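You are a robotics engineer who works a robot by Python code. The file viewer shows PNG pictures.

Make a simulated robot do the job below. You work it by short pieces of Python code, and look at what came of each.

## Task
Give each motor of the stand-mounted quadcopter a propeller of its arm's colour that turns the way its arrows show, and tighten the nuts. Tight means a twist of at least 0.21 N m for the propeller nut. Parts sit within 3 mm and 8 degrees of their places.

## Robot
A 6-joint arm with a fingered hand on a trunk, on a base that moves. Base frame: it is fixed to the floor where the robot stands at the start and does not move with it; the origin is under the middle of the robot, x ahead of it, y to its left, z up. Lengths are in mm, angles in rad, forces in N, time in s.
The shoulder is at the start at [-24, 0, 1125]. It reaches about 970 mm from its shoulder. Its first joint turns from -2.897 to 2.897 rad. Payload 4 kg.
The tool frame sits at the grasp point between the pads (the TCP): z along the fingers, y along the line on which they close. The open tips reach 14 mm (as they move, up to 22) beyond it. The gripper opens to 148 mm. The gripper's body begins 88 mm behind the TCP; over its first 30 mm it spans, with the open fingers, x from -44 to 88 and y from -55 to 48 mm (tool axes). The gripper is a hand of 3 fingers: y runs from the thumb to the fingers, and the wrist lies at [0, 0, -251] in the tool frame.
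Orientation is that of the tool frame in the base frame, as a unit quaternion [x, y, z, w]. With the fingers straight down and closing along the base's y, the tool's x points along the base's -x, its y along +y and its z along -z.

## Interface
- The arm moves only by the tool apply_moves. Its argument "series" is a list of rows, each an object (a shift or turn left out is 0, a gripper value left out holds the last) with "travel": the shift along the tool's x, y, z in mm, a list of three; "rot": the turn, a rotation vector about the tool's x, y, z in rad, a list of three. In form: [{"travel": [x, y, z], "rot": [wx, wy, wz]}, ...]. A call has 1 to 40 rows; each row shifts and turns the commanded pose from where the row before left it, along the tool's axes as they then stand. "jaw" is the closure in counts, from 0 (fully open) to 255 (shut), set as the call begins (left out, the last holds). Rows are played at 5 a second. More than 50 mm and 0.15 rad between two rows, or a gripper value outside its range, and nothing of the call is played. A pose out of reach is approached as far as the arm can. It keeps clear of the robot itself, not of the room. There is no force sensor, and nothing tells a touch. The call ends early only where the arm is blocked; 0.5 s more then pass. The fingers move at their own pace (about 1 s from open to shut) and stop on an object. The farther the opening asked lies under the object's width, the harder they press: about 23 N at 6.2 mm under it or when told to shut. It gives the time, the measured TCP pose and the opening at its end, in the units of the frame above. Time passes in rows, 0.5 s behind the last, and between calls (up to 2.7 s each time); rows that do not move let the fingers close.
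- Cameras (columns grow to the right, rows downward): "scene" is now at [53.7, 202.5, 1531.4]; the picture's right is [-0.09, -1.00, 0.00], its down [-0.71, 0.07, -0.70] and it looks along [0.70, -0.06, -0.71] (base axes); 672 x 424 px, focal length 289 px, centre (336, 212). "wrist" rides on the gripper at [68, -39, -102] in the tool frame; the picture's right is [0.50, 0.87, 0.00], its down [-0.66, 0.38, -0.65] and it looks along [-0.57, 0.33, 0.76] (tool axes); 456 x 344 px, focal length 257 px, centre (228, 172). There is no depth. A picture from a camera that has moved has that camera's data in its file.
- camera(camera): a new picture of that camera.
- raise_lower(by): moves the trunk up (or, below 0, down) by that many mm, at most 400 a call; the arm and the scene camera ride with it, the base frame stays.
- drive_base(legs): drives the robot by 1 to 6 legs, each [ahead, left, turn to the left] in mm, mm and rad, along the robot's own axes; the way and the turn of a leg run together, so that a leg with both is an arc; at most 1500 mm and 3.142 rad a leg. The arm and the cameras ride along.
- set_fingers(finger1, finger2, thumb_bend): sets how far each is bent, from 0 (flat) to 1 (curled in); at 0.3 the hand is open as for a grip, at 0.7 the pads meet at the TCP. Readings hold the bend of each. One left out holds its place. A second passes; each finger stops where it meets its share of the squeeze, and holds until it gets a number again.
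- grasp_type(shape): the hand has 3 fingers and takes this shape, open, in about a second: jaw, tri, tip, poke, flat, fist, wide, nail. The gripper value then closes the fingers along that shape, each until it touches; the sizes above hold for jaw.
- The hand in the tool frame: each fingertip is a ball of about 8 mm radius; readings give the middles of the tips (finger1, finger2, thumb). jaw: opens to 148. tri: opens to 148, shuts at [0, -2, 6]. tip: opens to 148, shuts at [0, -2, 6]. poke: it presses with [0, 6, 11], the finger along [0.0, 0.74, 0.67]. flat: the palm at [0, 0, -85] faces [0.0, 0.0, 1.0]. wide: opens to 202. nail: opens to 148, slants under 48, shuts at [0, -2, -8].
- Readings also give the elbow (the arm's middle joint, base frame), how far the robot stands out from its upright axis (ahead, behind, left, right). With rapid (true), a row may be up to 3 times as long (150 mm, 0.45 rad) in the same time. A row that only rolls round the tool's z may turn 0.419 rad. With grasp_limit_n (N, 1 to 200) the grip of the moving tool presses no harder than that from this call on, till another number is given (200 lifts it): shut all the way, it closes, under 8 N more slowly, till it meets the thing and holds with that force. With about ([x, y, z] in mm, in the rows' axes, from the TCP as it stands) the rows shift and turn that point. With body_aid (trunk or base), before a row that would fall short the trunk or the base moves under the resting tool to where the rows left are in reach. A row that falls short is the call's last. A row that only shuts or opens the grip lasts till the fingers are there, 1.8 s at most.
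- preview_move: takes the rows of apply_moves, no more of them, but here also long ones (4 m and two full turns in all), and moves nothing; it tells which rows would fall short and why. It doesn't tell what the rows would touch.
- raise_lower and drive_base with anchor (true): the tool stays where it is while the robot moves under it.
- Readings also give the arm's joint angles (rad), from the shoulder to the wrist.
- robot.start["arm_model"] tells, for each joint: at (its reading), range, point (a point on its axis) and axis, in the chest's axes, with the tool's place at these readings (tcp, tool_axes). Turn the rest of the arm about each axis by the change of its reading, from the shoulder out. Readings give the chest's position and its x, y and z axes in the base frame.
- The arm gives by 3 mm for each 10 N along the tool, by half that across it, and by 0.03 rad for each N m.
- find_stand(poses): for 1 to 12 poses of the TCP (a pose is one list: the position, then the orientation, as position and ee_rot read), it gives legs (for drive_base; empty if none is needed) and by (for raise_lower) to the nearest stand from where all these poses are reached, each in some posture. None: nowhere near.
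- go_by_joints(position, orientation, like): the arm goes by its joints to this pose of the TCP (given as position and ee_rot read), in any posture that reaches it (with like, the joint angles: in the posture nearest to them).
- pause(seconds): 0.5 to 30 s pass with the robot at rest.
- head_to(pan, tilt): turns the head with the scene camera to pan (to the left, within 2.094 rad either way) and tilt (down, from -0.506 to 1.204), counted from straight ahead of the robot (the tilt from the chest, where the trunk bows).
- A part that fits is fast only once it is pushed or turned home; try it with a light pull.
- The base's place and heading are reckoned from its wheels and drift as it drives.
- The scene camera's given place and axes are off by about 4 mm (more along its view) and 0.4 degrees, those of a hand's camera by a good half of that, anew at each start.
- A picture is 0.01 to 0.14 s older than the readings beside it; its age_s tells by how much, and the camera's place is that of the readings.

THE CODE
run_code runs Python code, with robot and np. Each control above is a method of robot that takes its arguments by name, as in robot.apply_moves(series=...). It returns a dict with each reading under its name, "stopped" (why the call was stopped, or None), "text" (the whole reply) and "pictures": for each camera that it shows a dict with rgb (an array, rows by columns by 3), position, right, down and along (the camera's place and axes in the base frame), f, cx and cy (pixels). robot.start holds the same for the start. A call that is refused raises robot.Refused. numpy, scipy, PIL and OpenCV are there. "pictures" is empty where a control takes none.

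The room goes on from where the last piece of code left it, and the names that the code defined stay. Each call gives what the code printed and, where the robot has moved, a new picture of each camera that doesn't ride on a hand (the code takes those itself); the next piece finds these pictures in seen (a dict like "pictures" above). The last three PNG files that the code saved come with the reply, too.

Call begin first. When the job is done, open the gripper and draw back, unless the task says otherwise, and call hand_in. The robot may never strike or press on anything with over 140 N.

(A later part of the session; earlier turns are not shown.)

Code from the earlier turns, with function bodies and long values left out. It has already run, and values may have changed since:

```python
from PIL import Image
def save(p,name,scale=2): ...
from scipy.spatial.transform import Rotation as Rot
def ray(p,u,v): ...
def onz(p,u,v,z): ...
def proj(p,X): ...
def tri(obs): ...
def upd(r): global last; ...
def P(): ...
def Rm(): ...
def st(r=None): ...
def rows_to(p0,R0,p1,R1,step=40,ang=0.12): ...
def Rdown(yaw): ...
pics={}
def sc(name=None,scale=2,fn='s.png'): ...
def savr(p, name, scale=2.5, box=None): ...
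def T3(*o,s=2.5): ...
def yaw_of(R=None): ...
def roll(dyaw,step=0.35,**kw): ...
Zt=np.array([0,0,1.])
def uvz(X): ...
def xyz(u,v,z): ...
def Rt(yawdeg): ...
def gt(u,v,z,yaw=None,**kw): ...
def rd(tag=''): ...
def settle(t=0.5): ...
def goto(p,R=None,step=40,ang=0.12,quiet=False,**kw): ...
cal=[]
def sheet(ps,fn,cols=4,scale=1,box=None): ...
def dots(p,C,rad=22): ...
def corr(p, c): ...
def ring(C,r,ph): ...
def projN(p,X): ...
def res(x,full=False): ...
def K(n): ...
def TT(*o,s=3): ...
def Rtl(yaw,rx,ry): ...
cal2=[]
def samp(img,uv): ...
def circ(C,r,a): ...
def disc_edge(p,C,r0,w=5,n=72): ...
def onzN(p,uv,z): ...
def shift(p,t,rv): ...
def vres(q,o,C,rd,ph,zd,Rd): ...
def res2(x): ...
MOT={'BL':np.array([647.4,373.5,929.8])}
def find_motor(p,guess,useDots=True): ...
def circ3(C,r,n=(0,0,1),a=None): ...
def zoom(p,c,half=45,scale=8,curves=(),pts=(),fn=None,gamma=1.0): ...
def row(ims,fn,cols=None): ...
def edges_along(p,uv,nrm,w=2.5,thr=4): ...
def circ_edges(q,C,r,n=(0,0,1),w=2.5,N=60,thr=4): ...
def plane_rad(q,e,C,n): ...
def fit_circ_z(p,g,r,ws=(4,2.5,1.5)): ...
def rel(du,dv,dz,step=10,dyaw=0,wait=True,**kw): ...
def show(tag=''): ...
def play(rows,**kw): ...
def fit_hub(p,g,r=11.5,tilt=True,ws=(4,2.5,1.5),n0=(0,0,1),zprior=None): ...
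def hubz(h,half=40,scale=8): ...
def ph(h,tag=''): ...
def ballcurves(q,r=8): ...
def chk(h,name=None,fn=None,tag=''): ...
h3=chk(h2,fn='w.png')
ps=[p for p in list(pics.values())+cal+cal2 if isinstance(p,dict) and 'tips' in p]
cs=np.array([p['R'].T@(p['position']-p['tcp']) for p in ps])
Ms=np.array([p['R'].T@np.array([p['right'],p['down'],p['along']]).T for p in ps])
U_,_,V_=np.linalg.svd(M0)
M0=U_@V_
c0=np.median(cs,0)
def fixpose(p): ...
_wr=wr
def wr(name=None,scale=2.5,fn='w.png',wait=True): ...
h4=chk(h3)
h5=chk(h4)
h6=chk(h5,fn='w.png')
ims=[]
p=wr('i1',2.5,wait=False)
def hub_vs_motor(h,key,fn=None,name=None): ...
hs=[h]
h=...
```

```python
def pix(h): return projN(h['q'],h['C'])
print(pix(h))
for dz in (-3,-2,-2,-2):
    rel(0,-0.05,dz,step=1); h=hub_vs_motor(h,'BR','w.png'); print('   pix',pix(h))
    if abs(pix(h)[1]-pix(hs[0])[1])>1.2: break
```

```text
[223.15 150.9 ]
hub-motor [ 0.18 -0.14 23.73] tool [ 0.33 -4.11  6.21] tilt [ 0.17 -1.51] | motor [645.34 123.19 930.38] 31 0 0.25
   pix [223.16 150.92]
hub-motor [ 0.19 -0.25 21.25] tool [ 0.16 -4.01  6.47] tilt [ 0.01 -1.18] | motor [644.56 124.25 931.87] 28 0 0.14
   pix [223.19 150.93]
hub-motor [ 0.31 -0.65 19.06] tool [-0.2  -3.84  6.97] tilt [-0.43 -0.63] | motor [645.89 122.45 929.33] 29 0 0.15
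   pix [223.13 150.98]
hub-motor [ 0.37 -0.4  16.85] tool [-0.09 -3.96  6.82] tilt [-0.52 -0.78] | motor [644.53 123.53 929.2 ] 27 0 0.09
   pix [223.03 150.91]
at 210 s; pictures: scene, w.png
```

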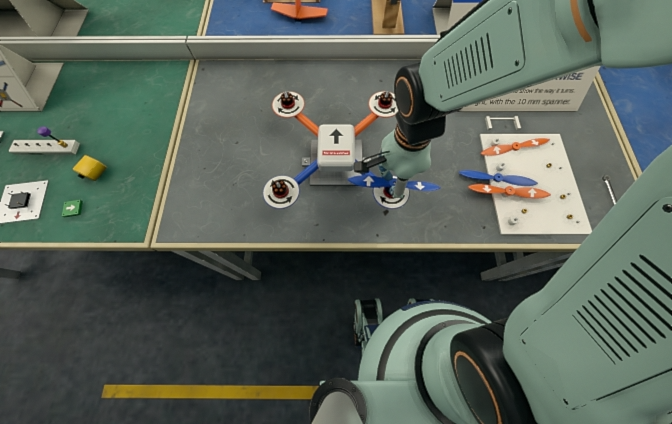

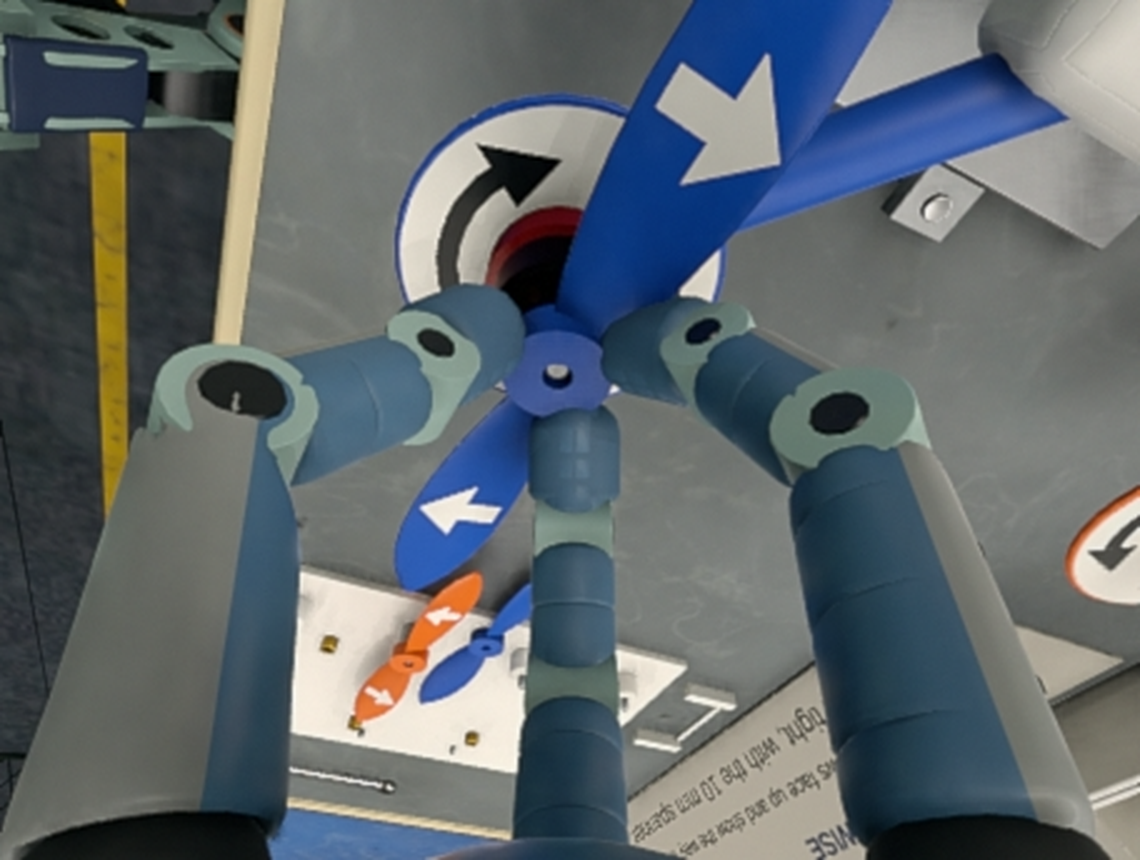

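```python
rel(0,0,-8.0,step=2); h=hub_vs_motor(h,'BR','w1.png'); print('   pix',pix(h))
play([{}]*4,jaw=190); play([{}]*4,jaw=110); 
rel(0,0,25); p=wr('BRdone',3,'w2.png'); M=find_motor(p,MOT['BR']); hh=fit_hub(p,M[0]+[0,0,8.5]); ph(hh); print(M,hh['uvz']-M[0])
```

```text
hub-motor [ 0.79 -1.22  9.8 ] tool [-1.12 -3.82  7.7 ] tilt [-0.06 -0.74] | motor [645.15 123.33 930.17] 31 0 0.15
   pix [222.31 151.4 ]
 hub [644.35 125.75 942.9 ] tool [ 1.73 -5.6  28.16] tilt [ 1.49 -1.07] med 0.119 80
(array([645.35, 123.71, 930.8 ]), 55, 0, np.float64(0.19364164204738188)) [-1.    2.05 12.1 ]
at 217 s; pictures: scene, w1.png, w2.png
```

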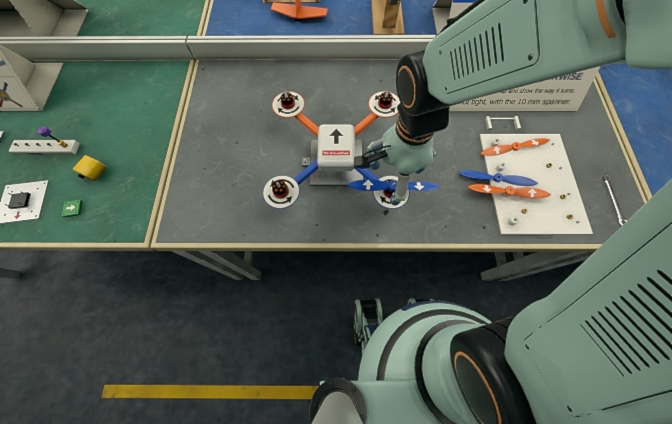

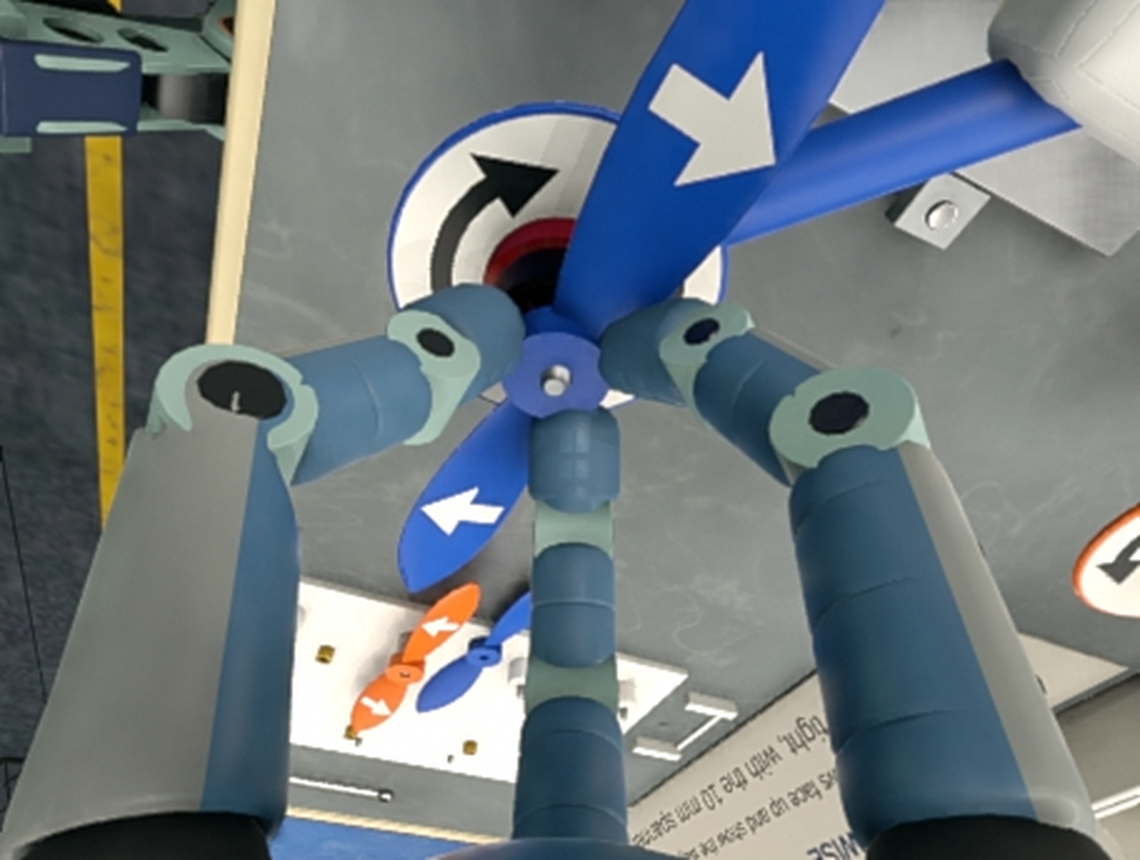

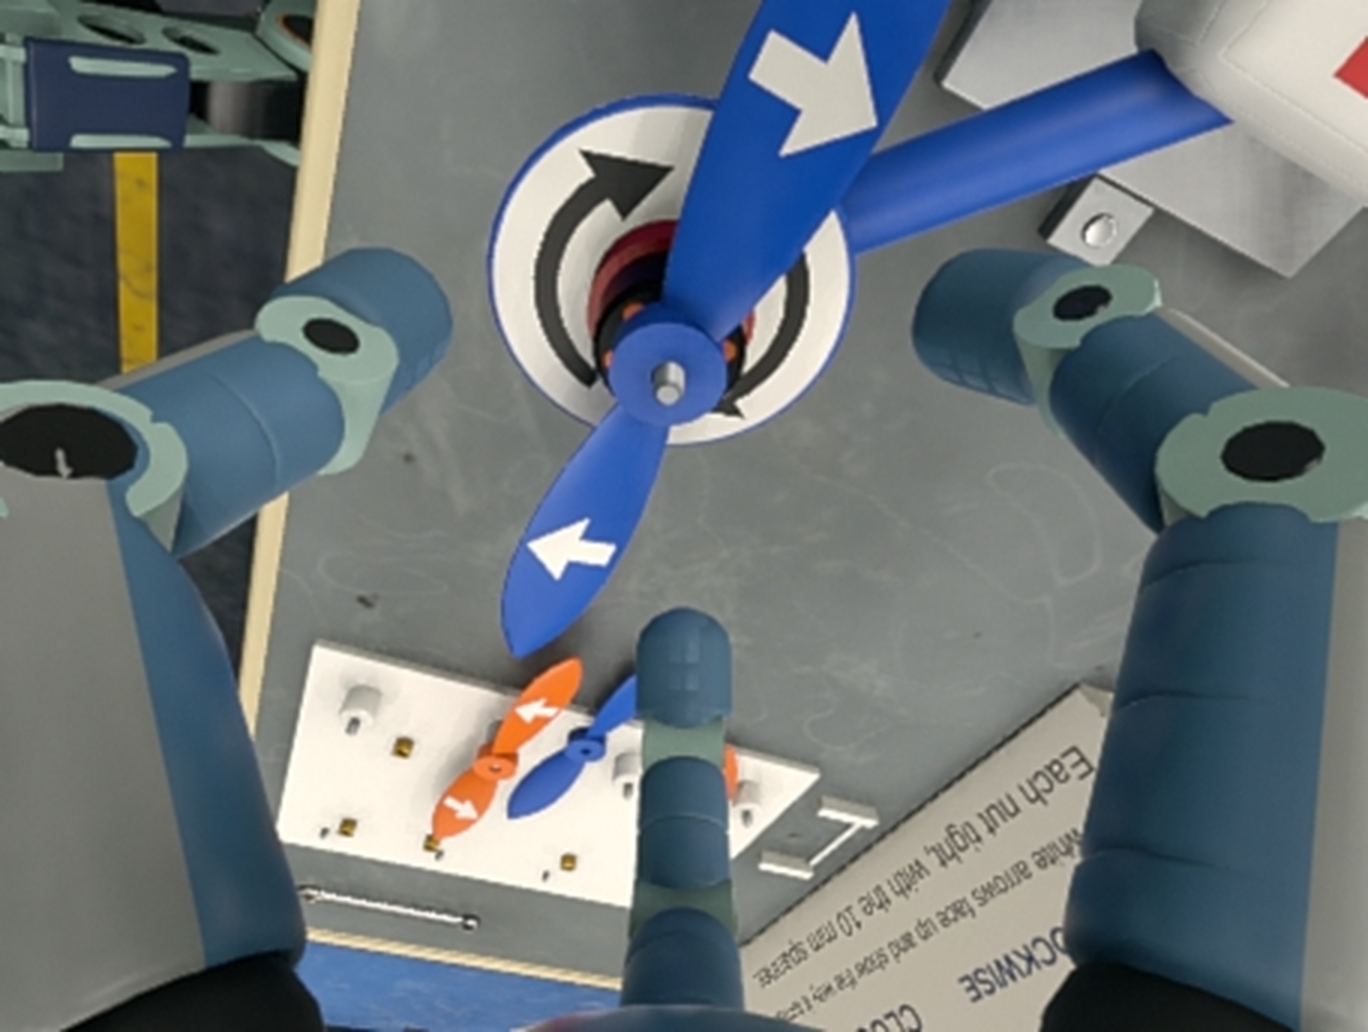

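```python
q=K('BRdone'); X=xyz(*M[0])
i1=zoom(q,projN(q,X+[0,0,8.5]),32,10,curves=[projN(q,circ3(X+[0,0,8.5],11.5)),projN(q,circ3(X+[0,0,15],2.2)),projN(q,circ3(X,11.5))],gamma=0.7,fn='c.png')
S=sc(fn=None)
print('sign foot L',uvz(onz(S,430,111,821)),'R',uvz(onz(S,578,111,821)),'back L',uvz(onz(S,424,63,821)))
print('sign',TT(('OR1',236*1.2,264*1.2),('BR1',347*1.2,617*1.2)),TT(('OR1',338*1.2,552*1.2),('BR1',395*1.2,745*1.2)))
s1=pics['s1']; print('top-left',[uvz(onz(s1,429/2,250/2,z)) for z in (1000,1030,1060)], [uvz(onz(s1,434/2,213/2,z)) for z in (1000,1030,1060)])
rel(0,0,30,step=15)
gt(671.3,-181.5,1000,-84.2,ang=0.14); gt(671.3,-181.5,880,-84.2); wr('g1',2.5,wait=False); h0=fit_hub('g1',(671.3,-181.5,850),zprior=(850,1)); ph(h0)
```

```text
sign foot L [944.5  -26.88 821.  ] R [ 944.42 -459.49  821.  ] back L [1132.41  -30.01  821.  ]
sign (array([937.24, -25.26, 822.49]), array([0.99, 0.99])) (array([1136.67,  -30.65,  818.22]), array([0.38, 0.38]))
top-left [array([1266.26,  -64.19, 1000.  ]), array([1200.66,  -51.52, 1030.  ]), array([1135.06,  -38.86, 1060.  ])] [array([1438.21, -131.25, 1000.  ]), array([1362.98, -114.82, 1030.  ]), array([1287.74,  -98.4 , 1060.  ])]
at [ 673.16 -182.28  997.6 ] err [ 1.86 -0.78 -2.4 ] ang [ 0.03 -0.16 -0.08] t 220.4
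at [ 671.91 -181.95  880.9 ] err [ 0.61 -0.45  0.9 ] ang [ 0.13  0.19 -0.17] t 221.9
 hub [ 672.47 -182.14  849.98] tool [ 0.63  0.17 30.59] tilt [-31.15  40.47] med 0.101 82
at 222 s; pictures: scene, c.png, w.png
```

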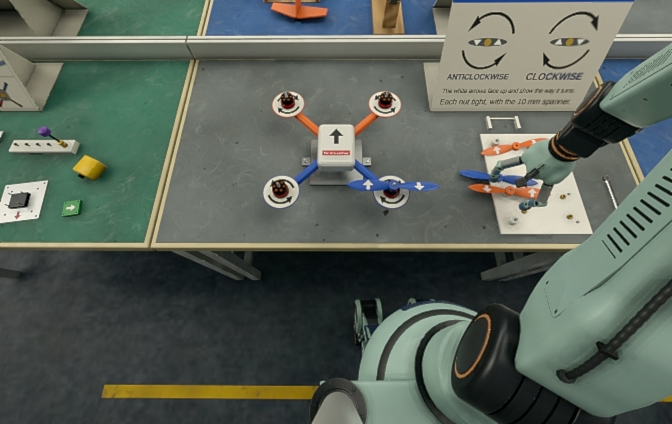

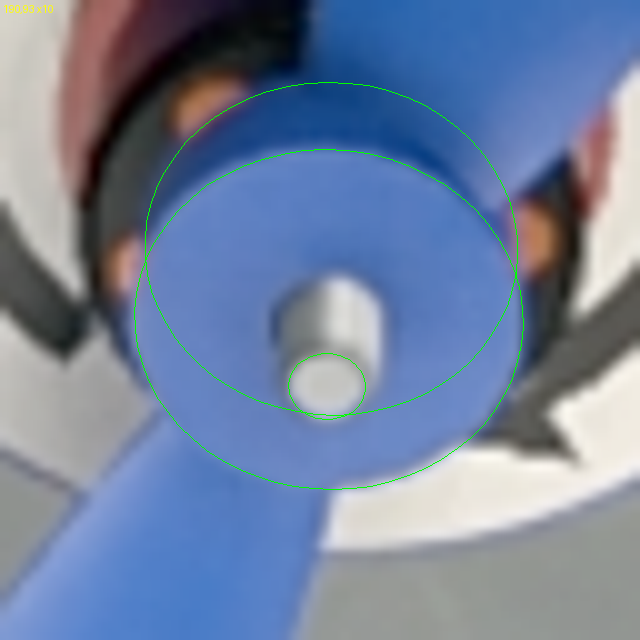

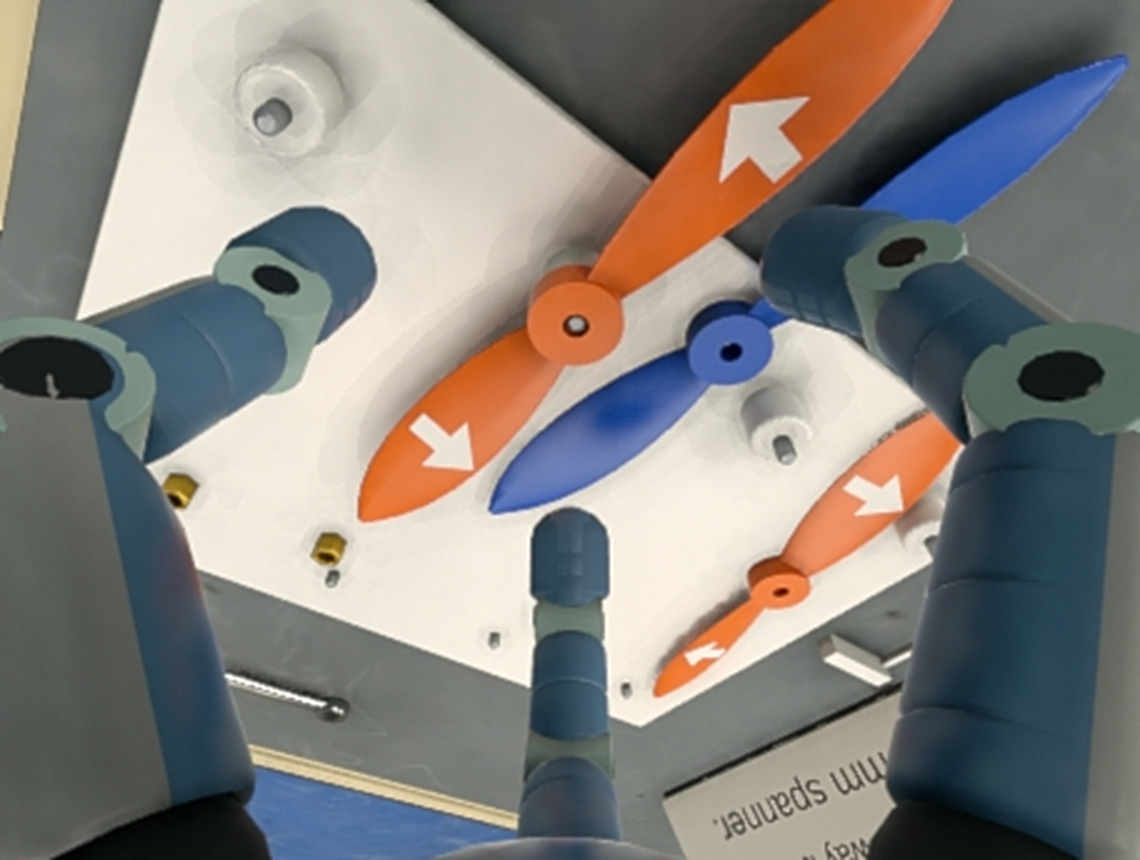

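```python
def relt(d,step=8,**kw):
    w=uvz(Rm()@np.array(d,float)); return rel(*w,step=step,**kw)
HG=np.array([0,-2.5,6.5])
h0=fit_hub('g1',(671.3,-181.5,850),zprior=(850,1),tilt=False); ph(h0)
relt(h0['tool']-HG); p=wr('g2',fn=None,wait=False); h0=fit_hub(p,(671.8,-181.8,850),tilt=False); ph(h0); show()
d=h0['tool']-HG
if np.linalg.norm(d)>1: relt(d*[1,1,0.7])
play([{}]*6,jaw=255,grasp_limit_n=5); settle(1); show(); p=wr('g3',fn=None,wait=False); h1=fit_hub(p,h0['uvz']); ph(h1)
rel(0,0,4,step=2); show(); h2=chk(h1,fn='w.png')
row([hubz(h1,50),hubz(h2,50)],'c.png')
```

```text
hub [ 672.99 -182.79  850.  ] tool [-0.06  0.62 30.57] tilt [ 0.02 -0.  ] med 0.073 81
 hub [ 672.57 -180.88  851.7 ] tool [ 1.21 -2.2   4.71] tilt [0.02 0.03] med 0.108 81
 TCP [ 673.56 -180.42  857.6 ] yaw -84.4 tilt uv [-0.15  0.17] open 83.4 tips [[44.0, 25.2, 5.9], [-43.1, 25.5, 6.3], [-0.3, -49.5, 6.4]] t 223.5
 TCP [ 674.31 -178.76  859.2 ] yaw -84.3 tilt uv [-0.07  0.09] open 15.9 tips [[10.7, 7.9, 6.5], [-11.3, 9.1, 7.0], [-0.7, -19.6, 5.1]] t 228.8
 hub [ 672.11 -181.88  849.55] tool [-1.68 -4.15  8.13] tilt [-0.02 -0.16] med 0.096 66
 TCP [ 675.49 -180.94  862.  ] yaw -84.3 tilt uv [-0.07  0.09] open 15.6 tips [[9.8, 6.4, 4.9], [-10.7, 8.2, 6.2], [-1.0, -15.0, 4.4]] t 230.2
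 hub [ 672.68 -182.41  854.03] tool [-1.7  -3.72  8.4 ] tilt [-3.64 -8.1 ] med 0.109 38
at 230 s; pictures: scene, w.png, c.png
```

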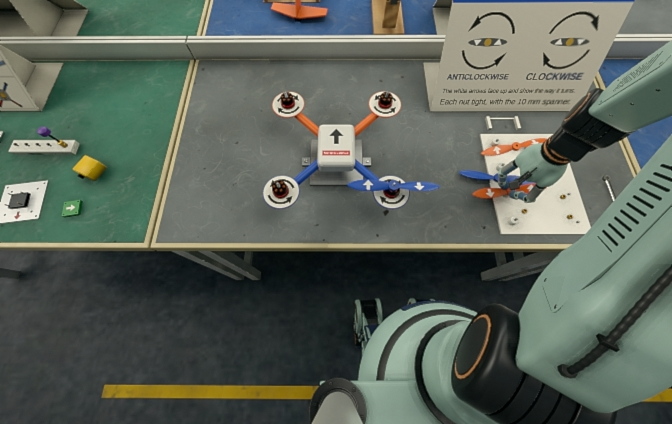

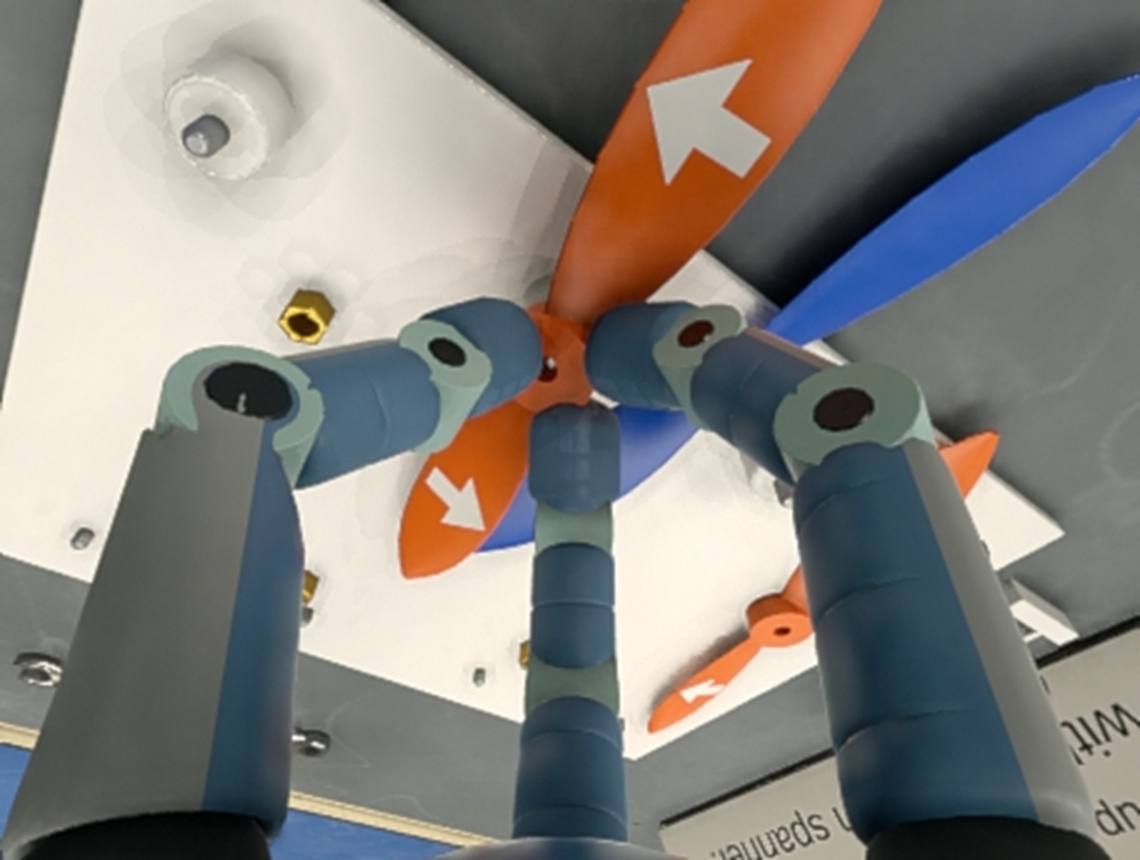

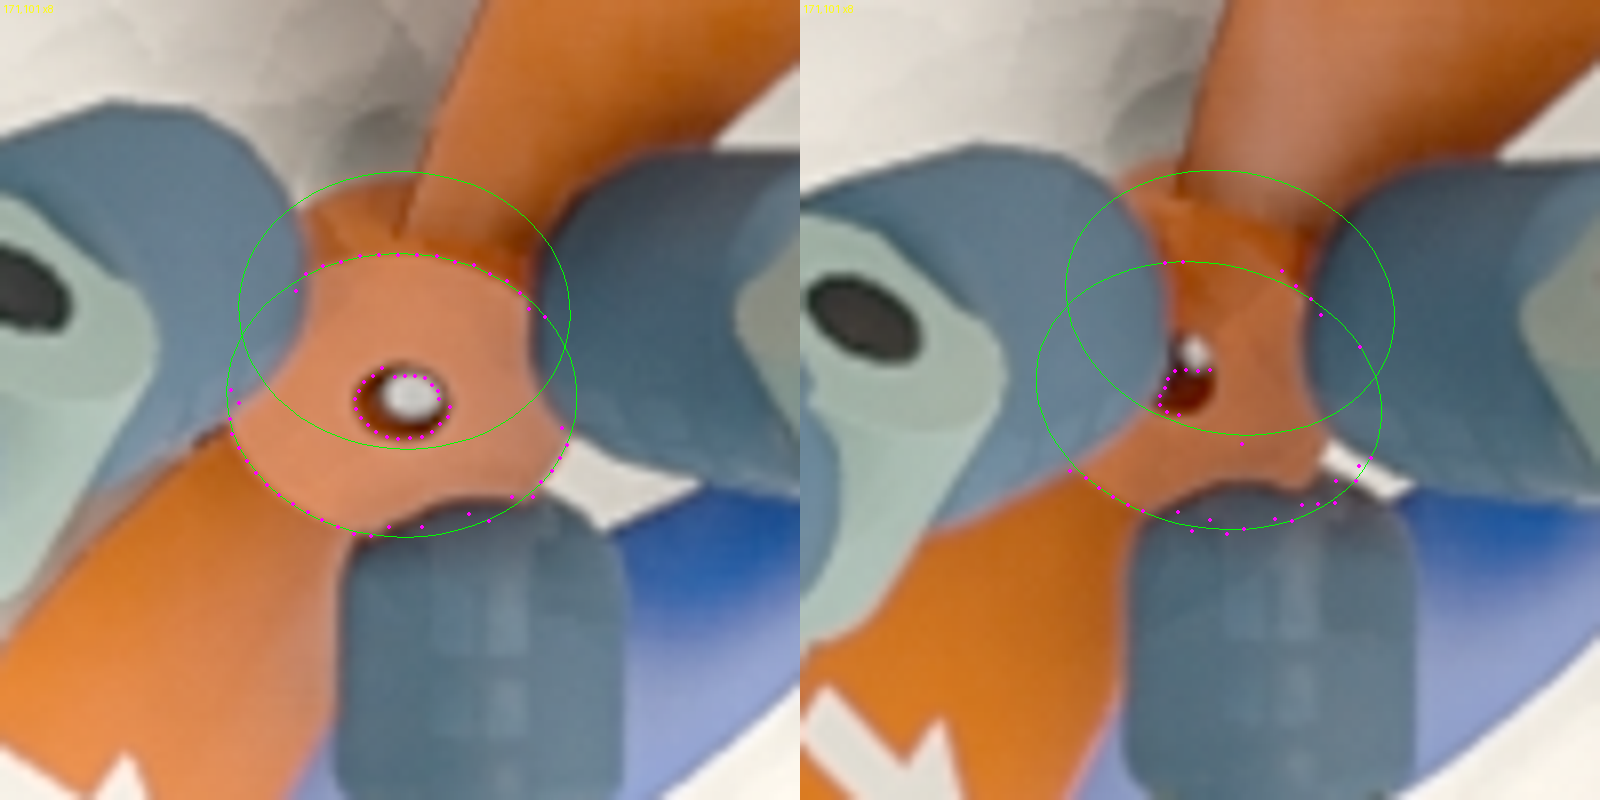

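```python
play([{}]*4,jaw=205); rel(0,0,-4,step=2); play([{}]*4,jaw=110); settle()
def look_hub(g,zs=0.5):
    p=wr('g2',fn=None,wait=False); h=fit_hub(p,g,tilt=False,zprior=(g[2],zs)); ph(h); return h
h0=look_hub((672,-181.8,850)); show()
HG=np.array([0,-2.0,5.2])
relt(h0['tool']-HG); h0=look_hub((672,-181.8,850)); show(); save(pics['g2'],'w.png',2.5)
```

```text
hub [ 671.78 -181.08  850.68] tool [-0.86 -3.02  7.53] tilt [0.02 0.02] med 0.082 81
 TCP [ 673.85 -180.09  859.2 ] yaw -84.3 tilt uv [-0.22  0.26] open 84.5 tips [[44.3, 24.6, 6.1], [-43.5, 25.3, 6.2], [-0.6, -50.4, 5.7]] t 234.8
 hub [ 671.87 -181.41  850.19] tool [ 0.31 -1.74  5.23] tilt [0.02 0.02] med 0.075 83
 TCP [ 672.58 -180.99  856.2 ] yaw -84.3 tilt uv [-0.22  0.26] open 84.5 tips [[44.3, 24.6, 6.1], [-43.5, 25.3, 6.2], [-0.6, -50.4, 5.7]] t 235.9
at 236 s; pictures: scene, w.png
```

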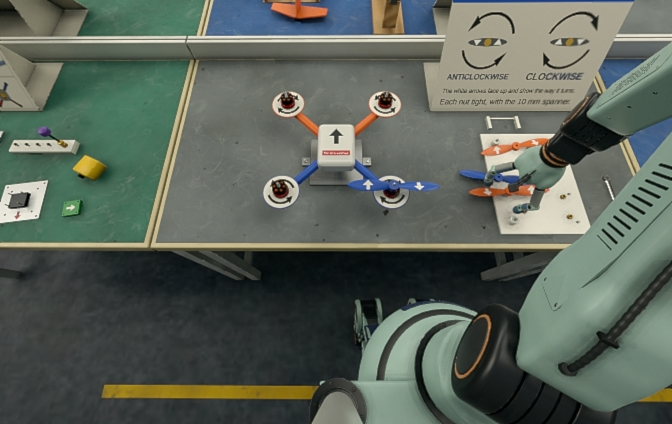

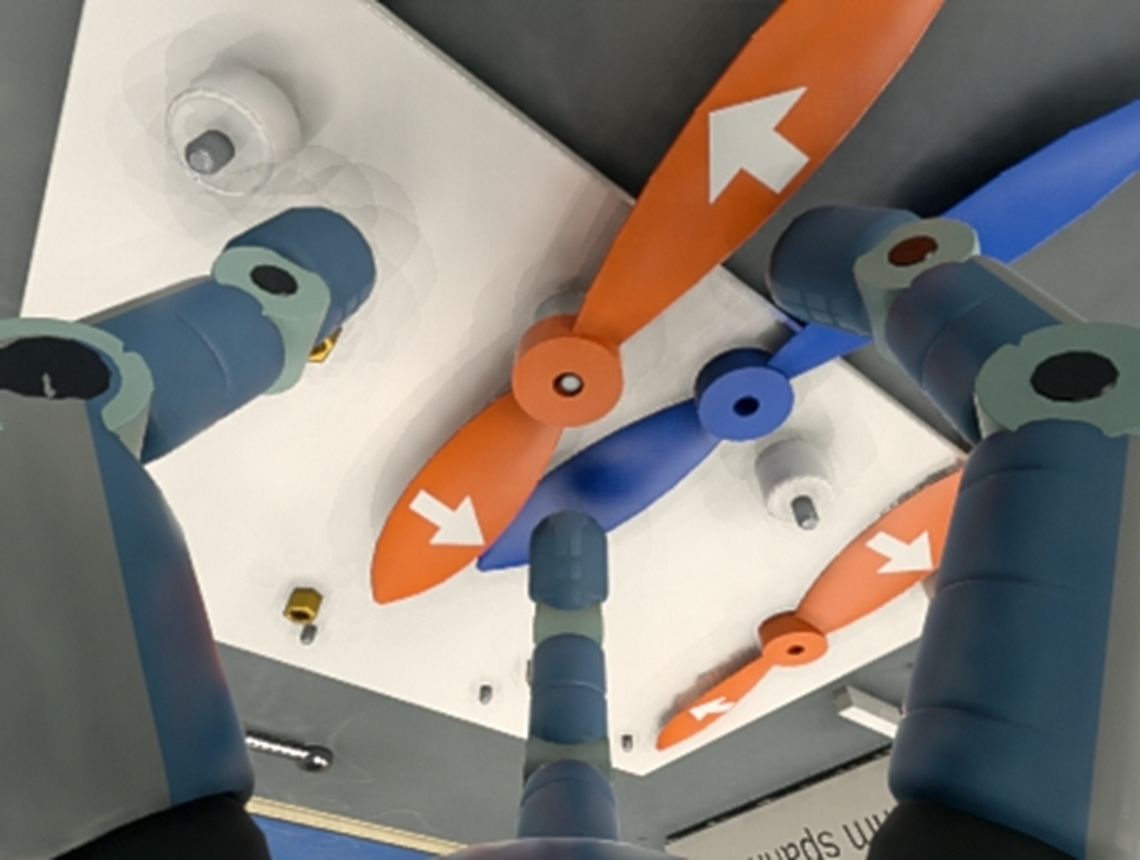

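```python
def blade_ang(p,uv,h,dz=-4):
    q=K(p); X=onz(q,uv[0],uv[1],h['C'][2]+dz); t=q['R'].T@(X-h['C']); return np.degrees(np.arctan2(-t[1],-t[0])),np.hypot(t[0],t[1])
print('orange now',blade_ang('g2',(380/2.5,602/2.5),h0))
print('blue held',blade_ang(hs[0]['q']|{'position':hs[0]['q']['position']},(408/2.5,589/2.5),hs[0]))
play([{}]*6,jaw=255,grasp_limit_n=5); settle(1); show(); p=wr('g3',fn=None,wait=False); h1=fit_hub(p,h0['uvz']); ph(h1)
rel(0,0,4,step=2); show(); h2=chk(h1,fn='w.png')
row([hubz(h1,50),hubz(h2,50)],'c.png')
```

```text
orange now (np.float64(3.836534445201909), np.float64(99.39071610586421))
blue held (np.float64(-0.46562660920945836), np.float64(90.85259819605133))
 TCP [ 674.75 -181.36  855.9 ] yaw -84.3 tilt uv [-0.06  0.25] open 14.7 tips [[11.9, 8.3, 6.9], [-10.9, 8.8, 7.0], [-0.2, -19.1, 6.0]] t 240.6
 hub [ 670.64 -180.98  851.21] tool [ 1.02 -3.68  5.1 ] tilt [2.01 4.95] med 0.061 70
 TCP [ 674.05 -181.28  858.9 ] yaw -84.3 tilt uv [-0.07  0.09] open 14.5 tips [[11.8, 10.7, 6.7], [-10.9, 8.8, 7.0], [-0.2, -19.1, 6.0]] t 241.8
 hub [ 670.09 -180.88  852.73] tool [ 1.18 -3.62  5.46] tilt [0.35 5.35] med 0.087 73
at 242 s; pictures: scene, w.png, c.png
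```

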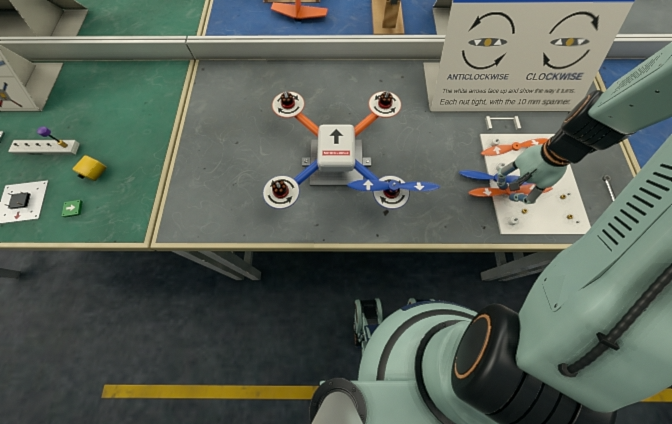

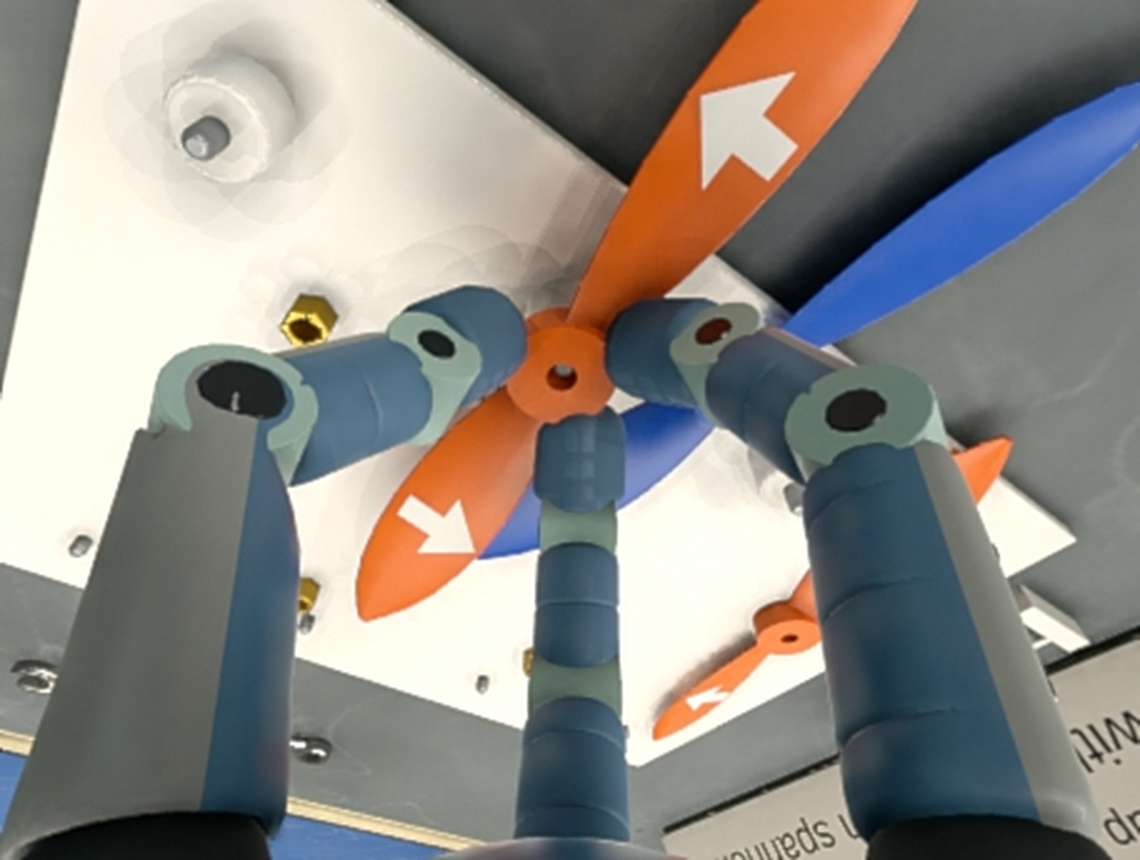

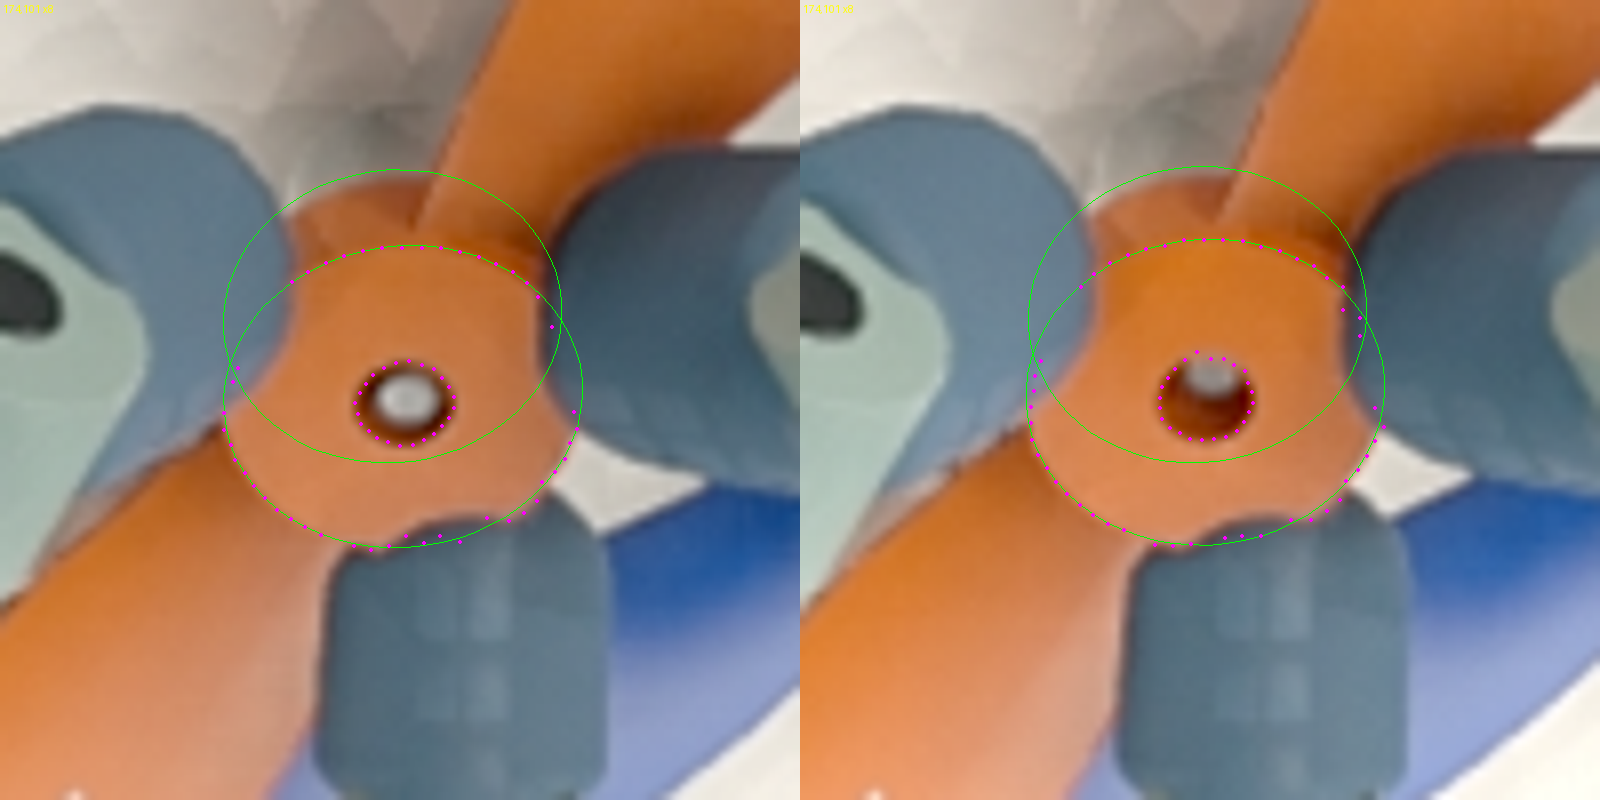

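```python
def rot_about(Rw,X,step=3,**kw):
    # rotate tool by world rotation Rw about world point X (relative move)
    R=Rm(); p=P(); p1=X+Rw@(p-X); R1=Rw@R
    r=play(rows_to(p,R,p1,R1,step=8,ang=np.radians(step)),**kw); settle(); return r
def level(h,gain=1):
    n=h['n']; ax=np.cross(n,Zt); s=np.linalg.norm(ax)
    rot_about(Rot.from_rotvec(ax/s*np.arcsin(s)*gain).as_matrix(),P()+Rm()@h['tool'])
rel(0,0,10,step=2); h=chk(h2); rel(0,0,40,step=8); h=chk(h)
gt(675,-181,1010,step=20); level(h); h=chk(h)
gt(790,110,1010,step=30); gt(897,121,1000,step=30); h=hub_vs_motor(h,'OR','w.png'); show()
```

```text
hub [ 667.85 -181.03  862.03] tool [ 1.22 -5.26  5.35] tilt [1.11 5.6 ] med 0.073 64
 hub [ 667.37 -180.32  904.72] tool [ 1.27 -5.32  5.25] tilt [1.49 5.34] med 0.080 69
at [ 673.63 -178.99 1011.4 ] err [-1.37  2.01  1.4 ] ang [0. 0. 0.] t 247.6
 hub [ 669.46 -179.8  1006.49] tool [ 1.34 -5.34  5.05] tilt [0.02 0.29] med 0.089 69
at [ 788.69  107.66 1010.6 ] err [-1.31 -2.34  0.6 ] ang [-0.16 -0.03  0.06] t 252.0
at [896.27 122.71 998.7 ] err [-0.73  1.71 -1.3 ] ang [ 0.03 -0.16  0.09] t 253.7
hub-motor [-2.86  1.31 64.67] tool [ 1.38 -5.35  4.92] tilt [-0.31 -0.21] | motor [894.8  121.4  929.96] 34 4 0.19
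 TCP [896.27 122.71 998.7 ] yaw -84.0 tilt uv [1.48 5.49] open 16.5 tips [[12.3, 7.9, 6.4], [-10.8, 8.0, 7.2], [-0.3, -20.3, 6.4]] t 253.7
at 254 s; pictures: scene, w.png
```

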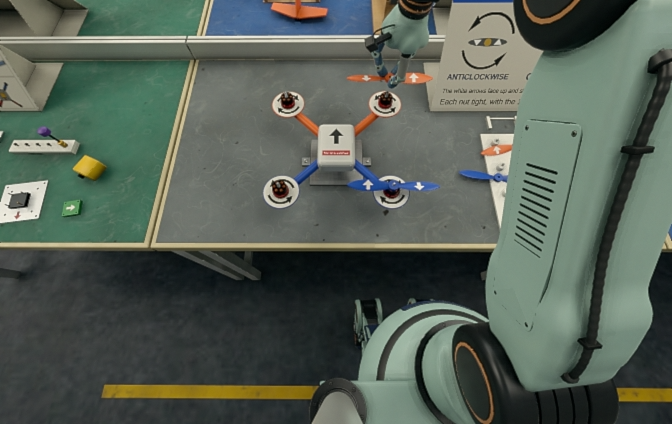

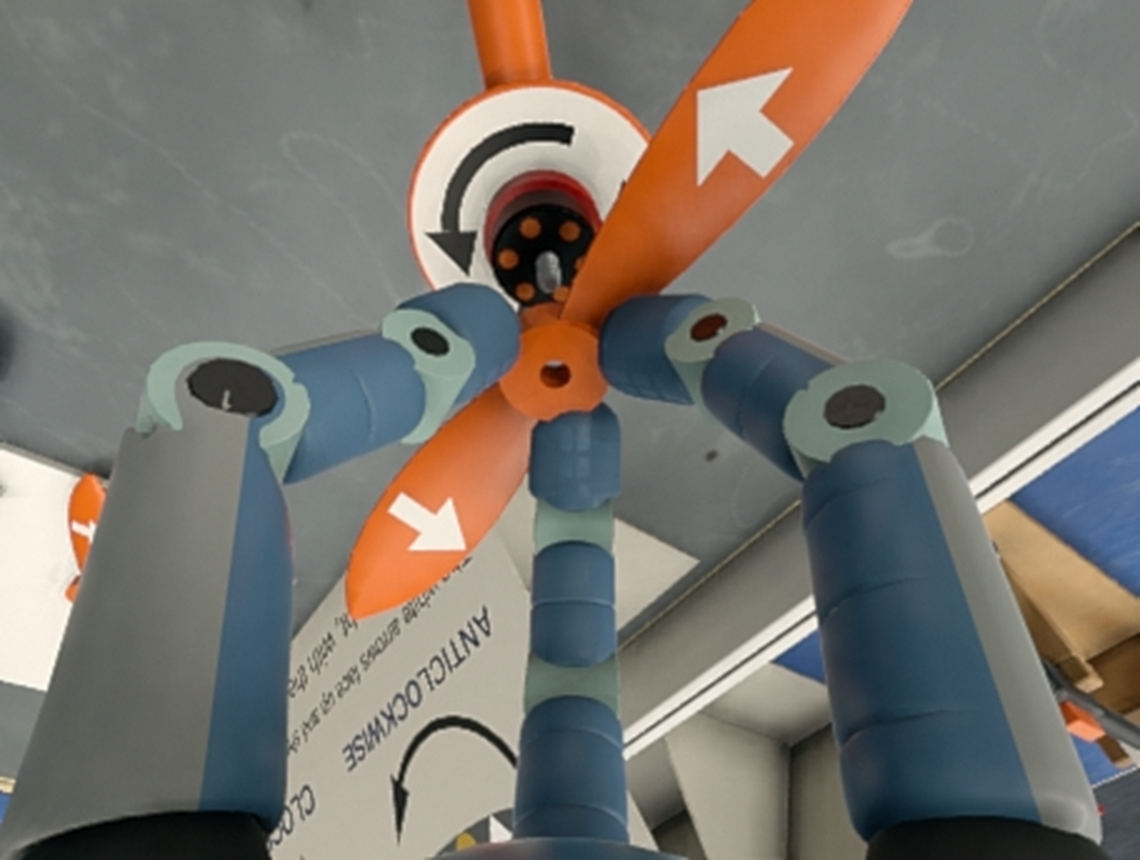

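```python
def insert(h,key,zend=9.0):
    d=h['uvz']-h['M']
    for zt in (40,27,25.5):
        rel(-d[0],-d[1],zt-d[2],step=6); h=hub_vs_motor(h,key); d=h['uvz']-h['M']
    if np.hypot(*d[:2])>0.35:
        rel(-d[0],-d[1],0); h=hub_vs_motor(h,key); d=h['uvz']-h['M']
    p0=pix(h)
    for dz in (-2.5,-2,-2,-2.5):
        rel(0,0,dz,step=1); h=hub_vs_motor(h,key,'w.png'); print('   dpix',pix(h)-p0)
        if np.abs(pix(h)-p0).max()>1.5: print('blocked?'); return h,False
    return h,True
h,ok=insert(h,'OR')
```

```text
hub-motor [-0.13  0.16 39.96] tool [ 1.29 -5.31  5.11] tilt [-0.16  0.11] | motor [894.52 120.03 929.92] 33 2 0.24
hub-motor [-0.02  0.6  27.11] tool [ 1.68 -5.5   4.51] tilt [ 0.23 -0.87] | motor [894.61 121.52 929.34] 30 0 0.07
hub-motor [ 0.03 -0.65 25.7 ] tool [ 1.48 -5.4   4.78] tilt [ 0.   -0.54] | motor [895.34 120.72 931.28] 30 0 0.13
hub-motor [ 0.03 -0.63 25.7 ] tool [ 1.46 -5.39  4.83] tilt [-0.19 -0.43] | motor [895.35 120.69 931.23] 30 0 0.16
hub-motor [ 0.06  0.1  22.7 ] tool [ 1.44 -5.39  4.86] tilt [ 0.23 -0.09] | motor [894.06 120.18 929.94] 30 0 0.09
   dpix [-0.01  0.01]
hub-motor [ 0.04  0.11 21.06] tool [ 1.47 -5.4   4.82] tilt [-0.24 -0.43] | motor [895.22 120.29 930.07] 32 0 0.14
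   dpix [-0.01 -0.  ]
hub-motor [ 0.34 -0.18 18.14] tool [ 1.13 -5.25  5.39] tilt [0.04 0.46] | motor [895.2  121.58 929.61] 33 0 0.25
   dpix [-0.05 -0.06]
hub-motor [ 0.18  0.15 16.36] tool [ 1.53 -5.58  4.64] tilt [-0.04 -1.19] | motor [894.89 121.25 929.62] 33 0 0.12
   dpix [-0.26 -0.01]
at 264 s; pictures: scene, w.png
```

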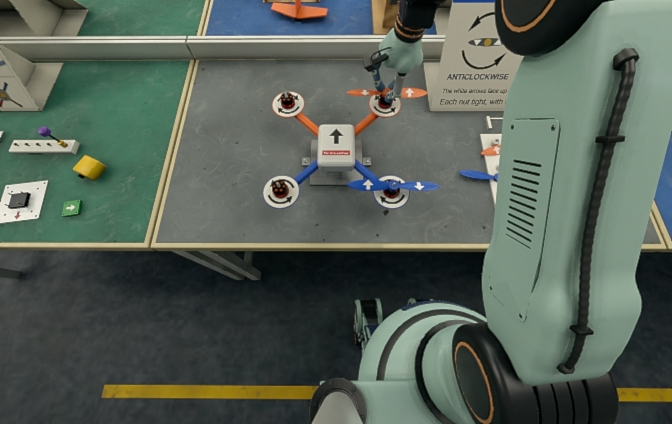

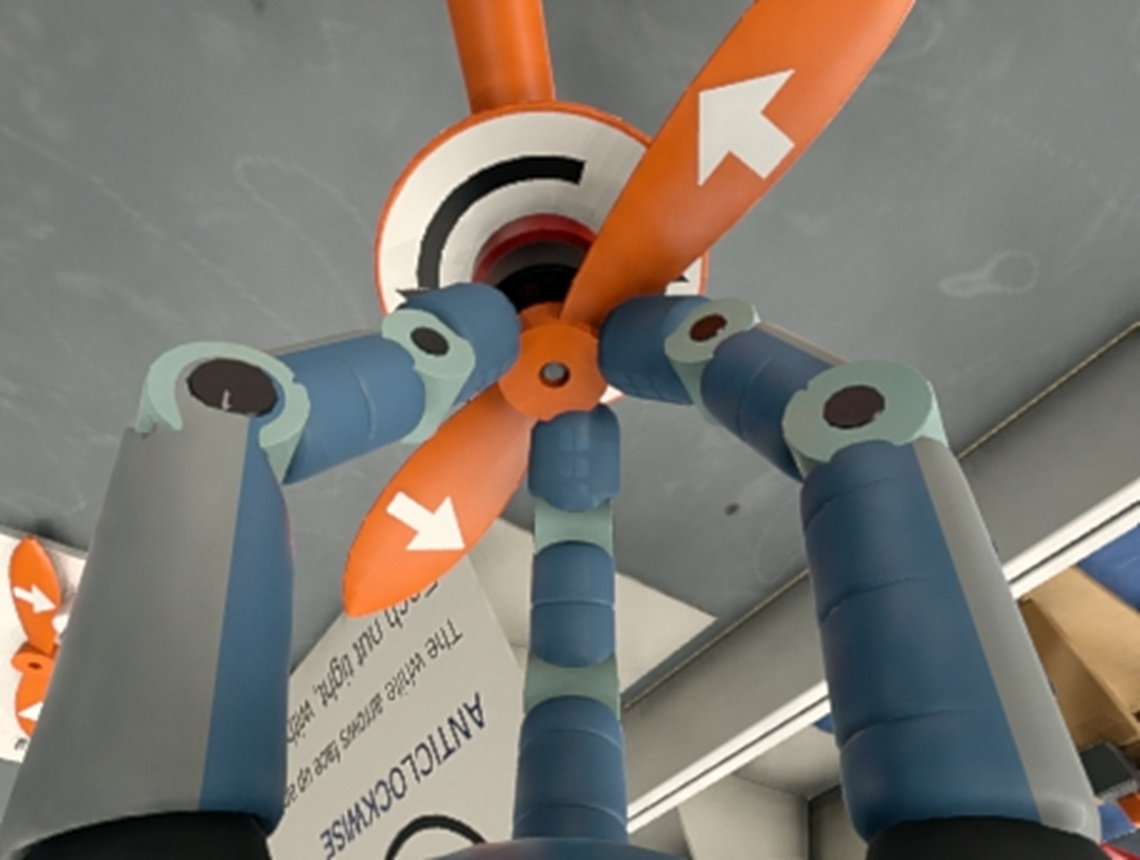

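```python
def seat_check(key,fn='c.png'):
    p=wr(key+'done',fn=None); M=find_motor(p,MOT[key]); q=K(p); X=xyz(*M[0]); print(key,M)
    im=zoom(q,projN(q,X+[0,0,8.5]),32,10,curves=[projN(q,circ3(X+[0,0,8.5],11.5)),projN(q,circ3(X+[0,0,15],2.2))],gamma=0.7)
    row([im,Image.fromarray(p['rgb']).resize((848,640),Image.BICUBIC)],fn); return M[0]
rel(0,0,-6.5,step=2); h=hub_vs_motor(h,'OR')
play([{}]*4,jaw=190); play([{}]*4,jaw=110); rel(0,0,25); seat_check('OR')
rel(0,0,40,step=20)
gt(790,60,1010,-80); gt(790,-220,1000,-80); gt(811.5,-240,875,-80); wr('g1',2.5,wait=False)
h0=look_hub((811.5,-240.3,833.5))
```

```text
hub-motor [-0.18  0.12 12.66] tool [ 2.08 -5.93  4.14] tilt [-0.94  0.19] | motor [894.37 120.83 929.95] 30 0 0.19
OR (array([894.96, 121.53, 931.3 ]), 50, 0, np.float64(0.19454589564321625))
at [ 790.31   59.32 1010.3 ] err [ 0.31 -0.68  0.3 ] ang [ 0.    0.   -0.15] t 273.4
at [ 788.74 -218.1  1000.7 ] err [-1.26  1.9   0.7 ] ang [ 0.    0.   -0.24] t 275.8
at [ 811.96 -241.66  875.9 ] err [ 0.46 -1.66  0.9 ] ang [ 0.    0.   -0.24] t 277.5
 hub [ 811.98 -239.15  834.34] tool [ 3.59  0.32 39.85] tilt [-0.    0.02] med 0.093 84
at 277 s; pictures: scene, c.png, w.png
```

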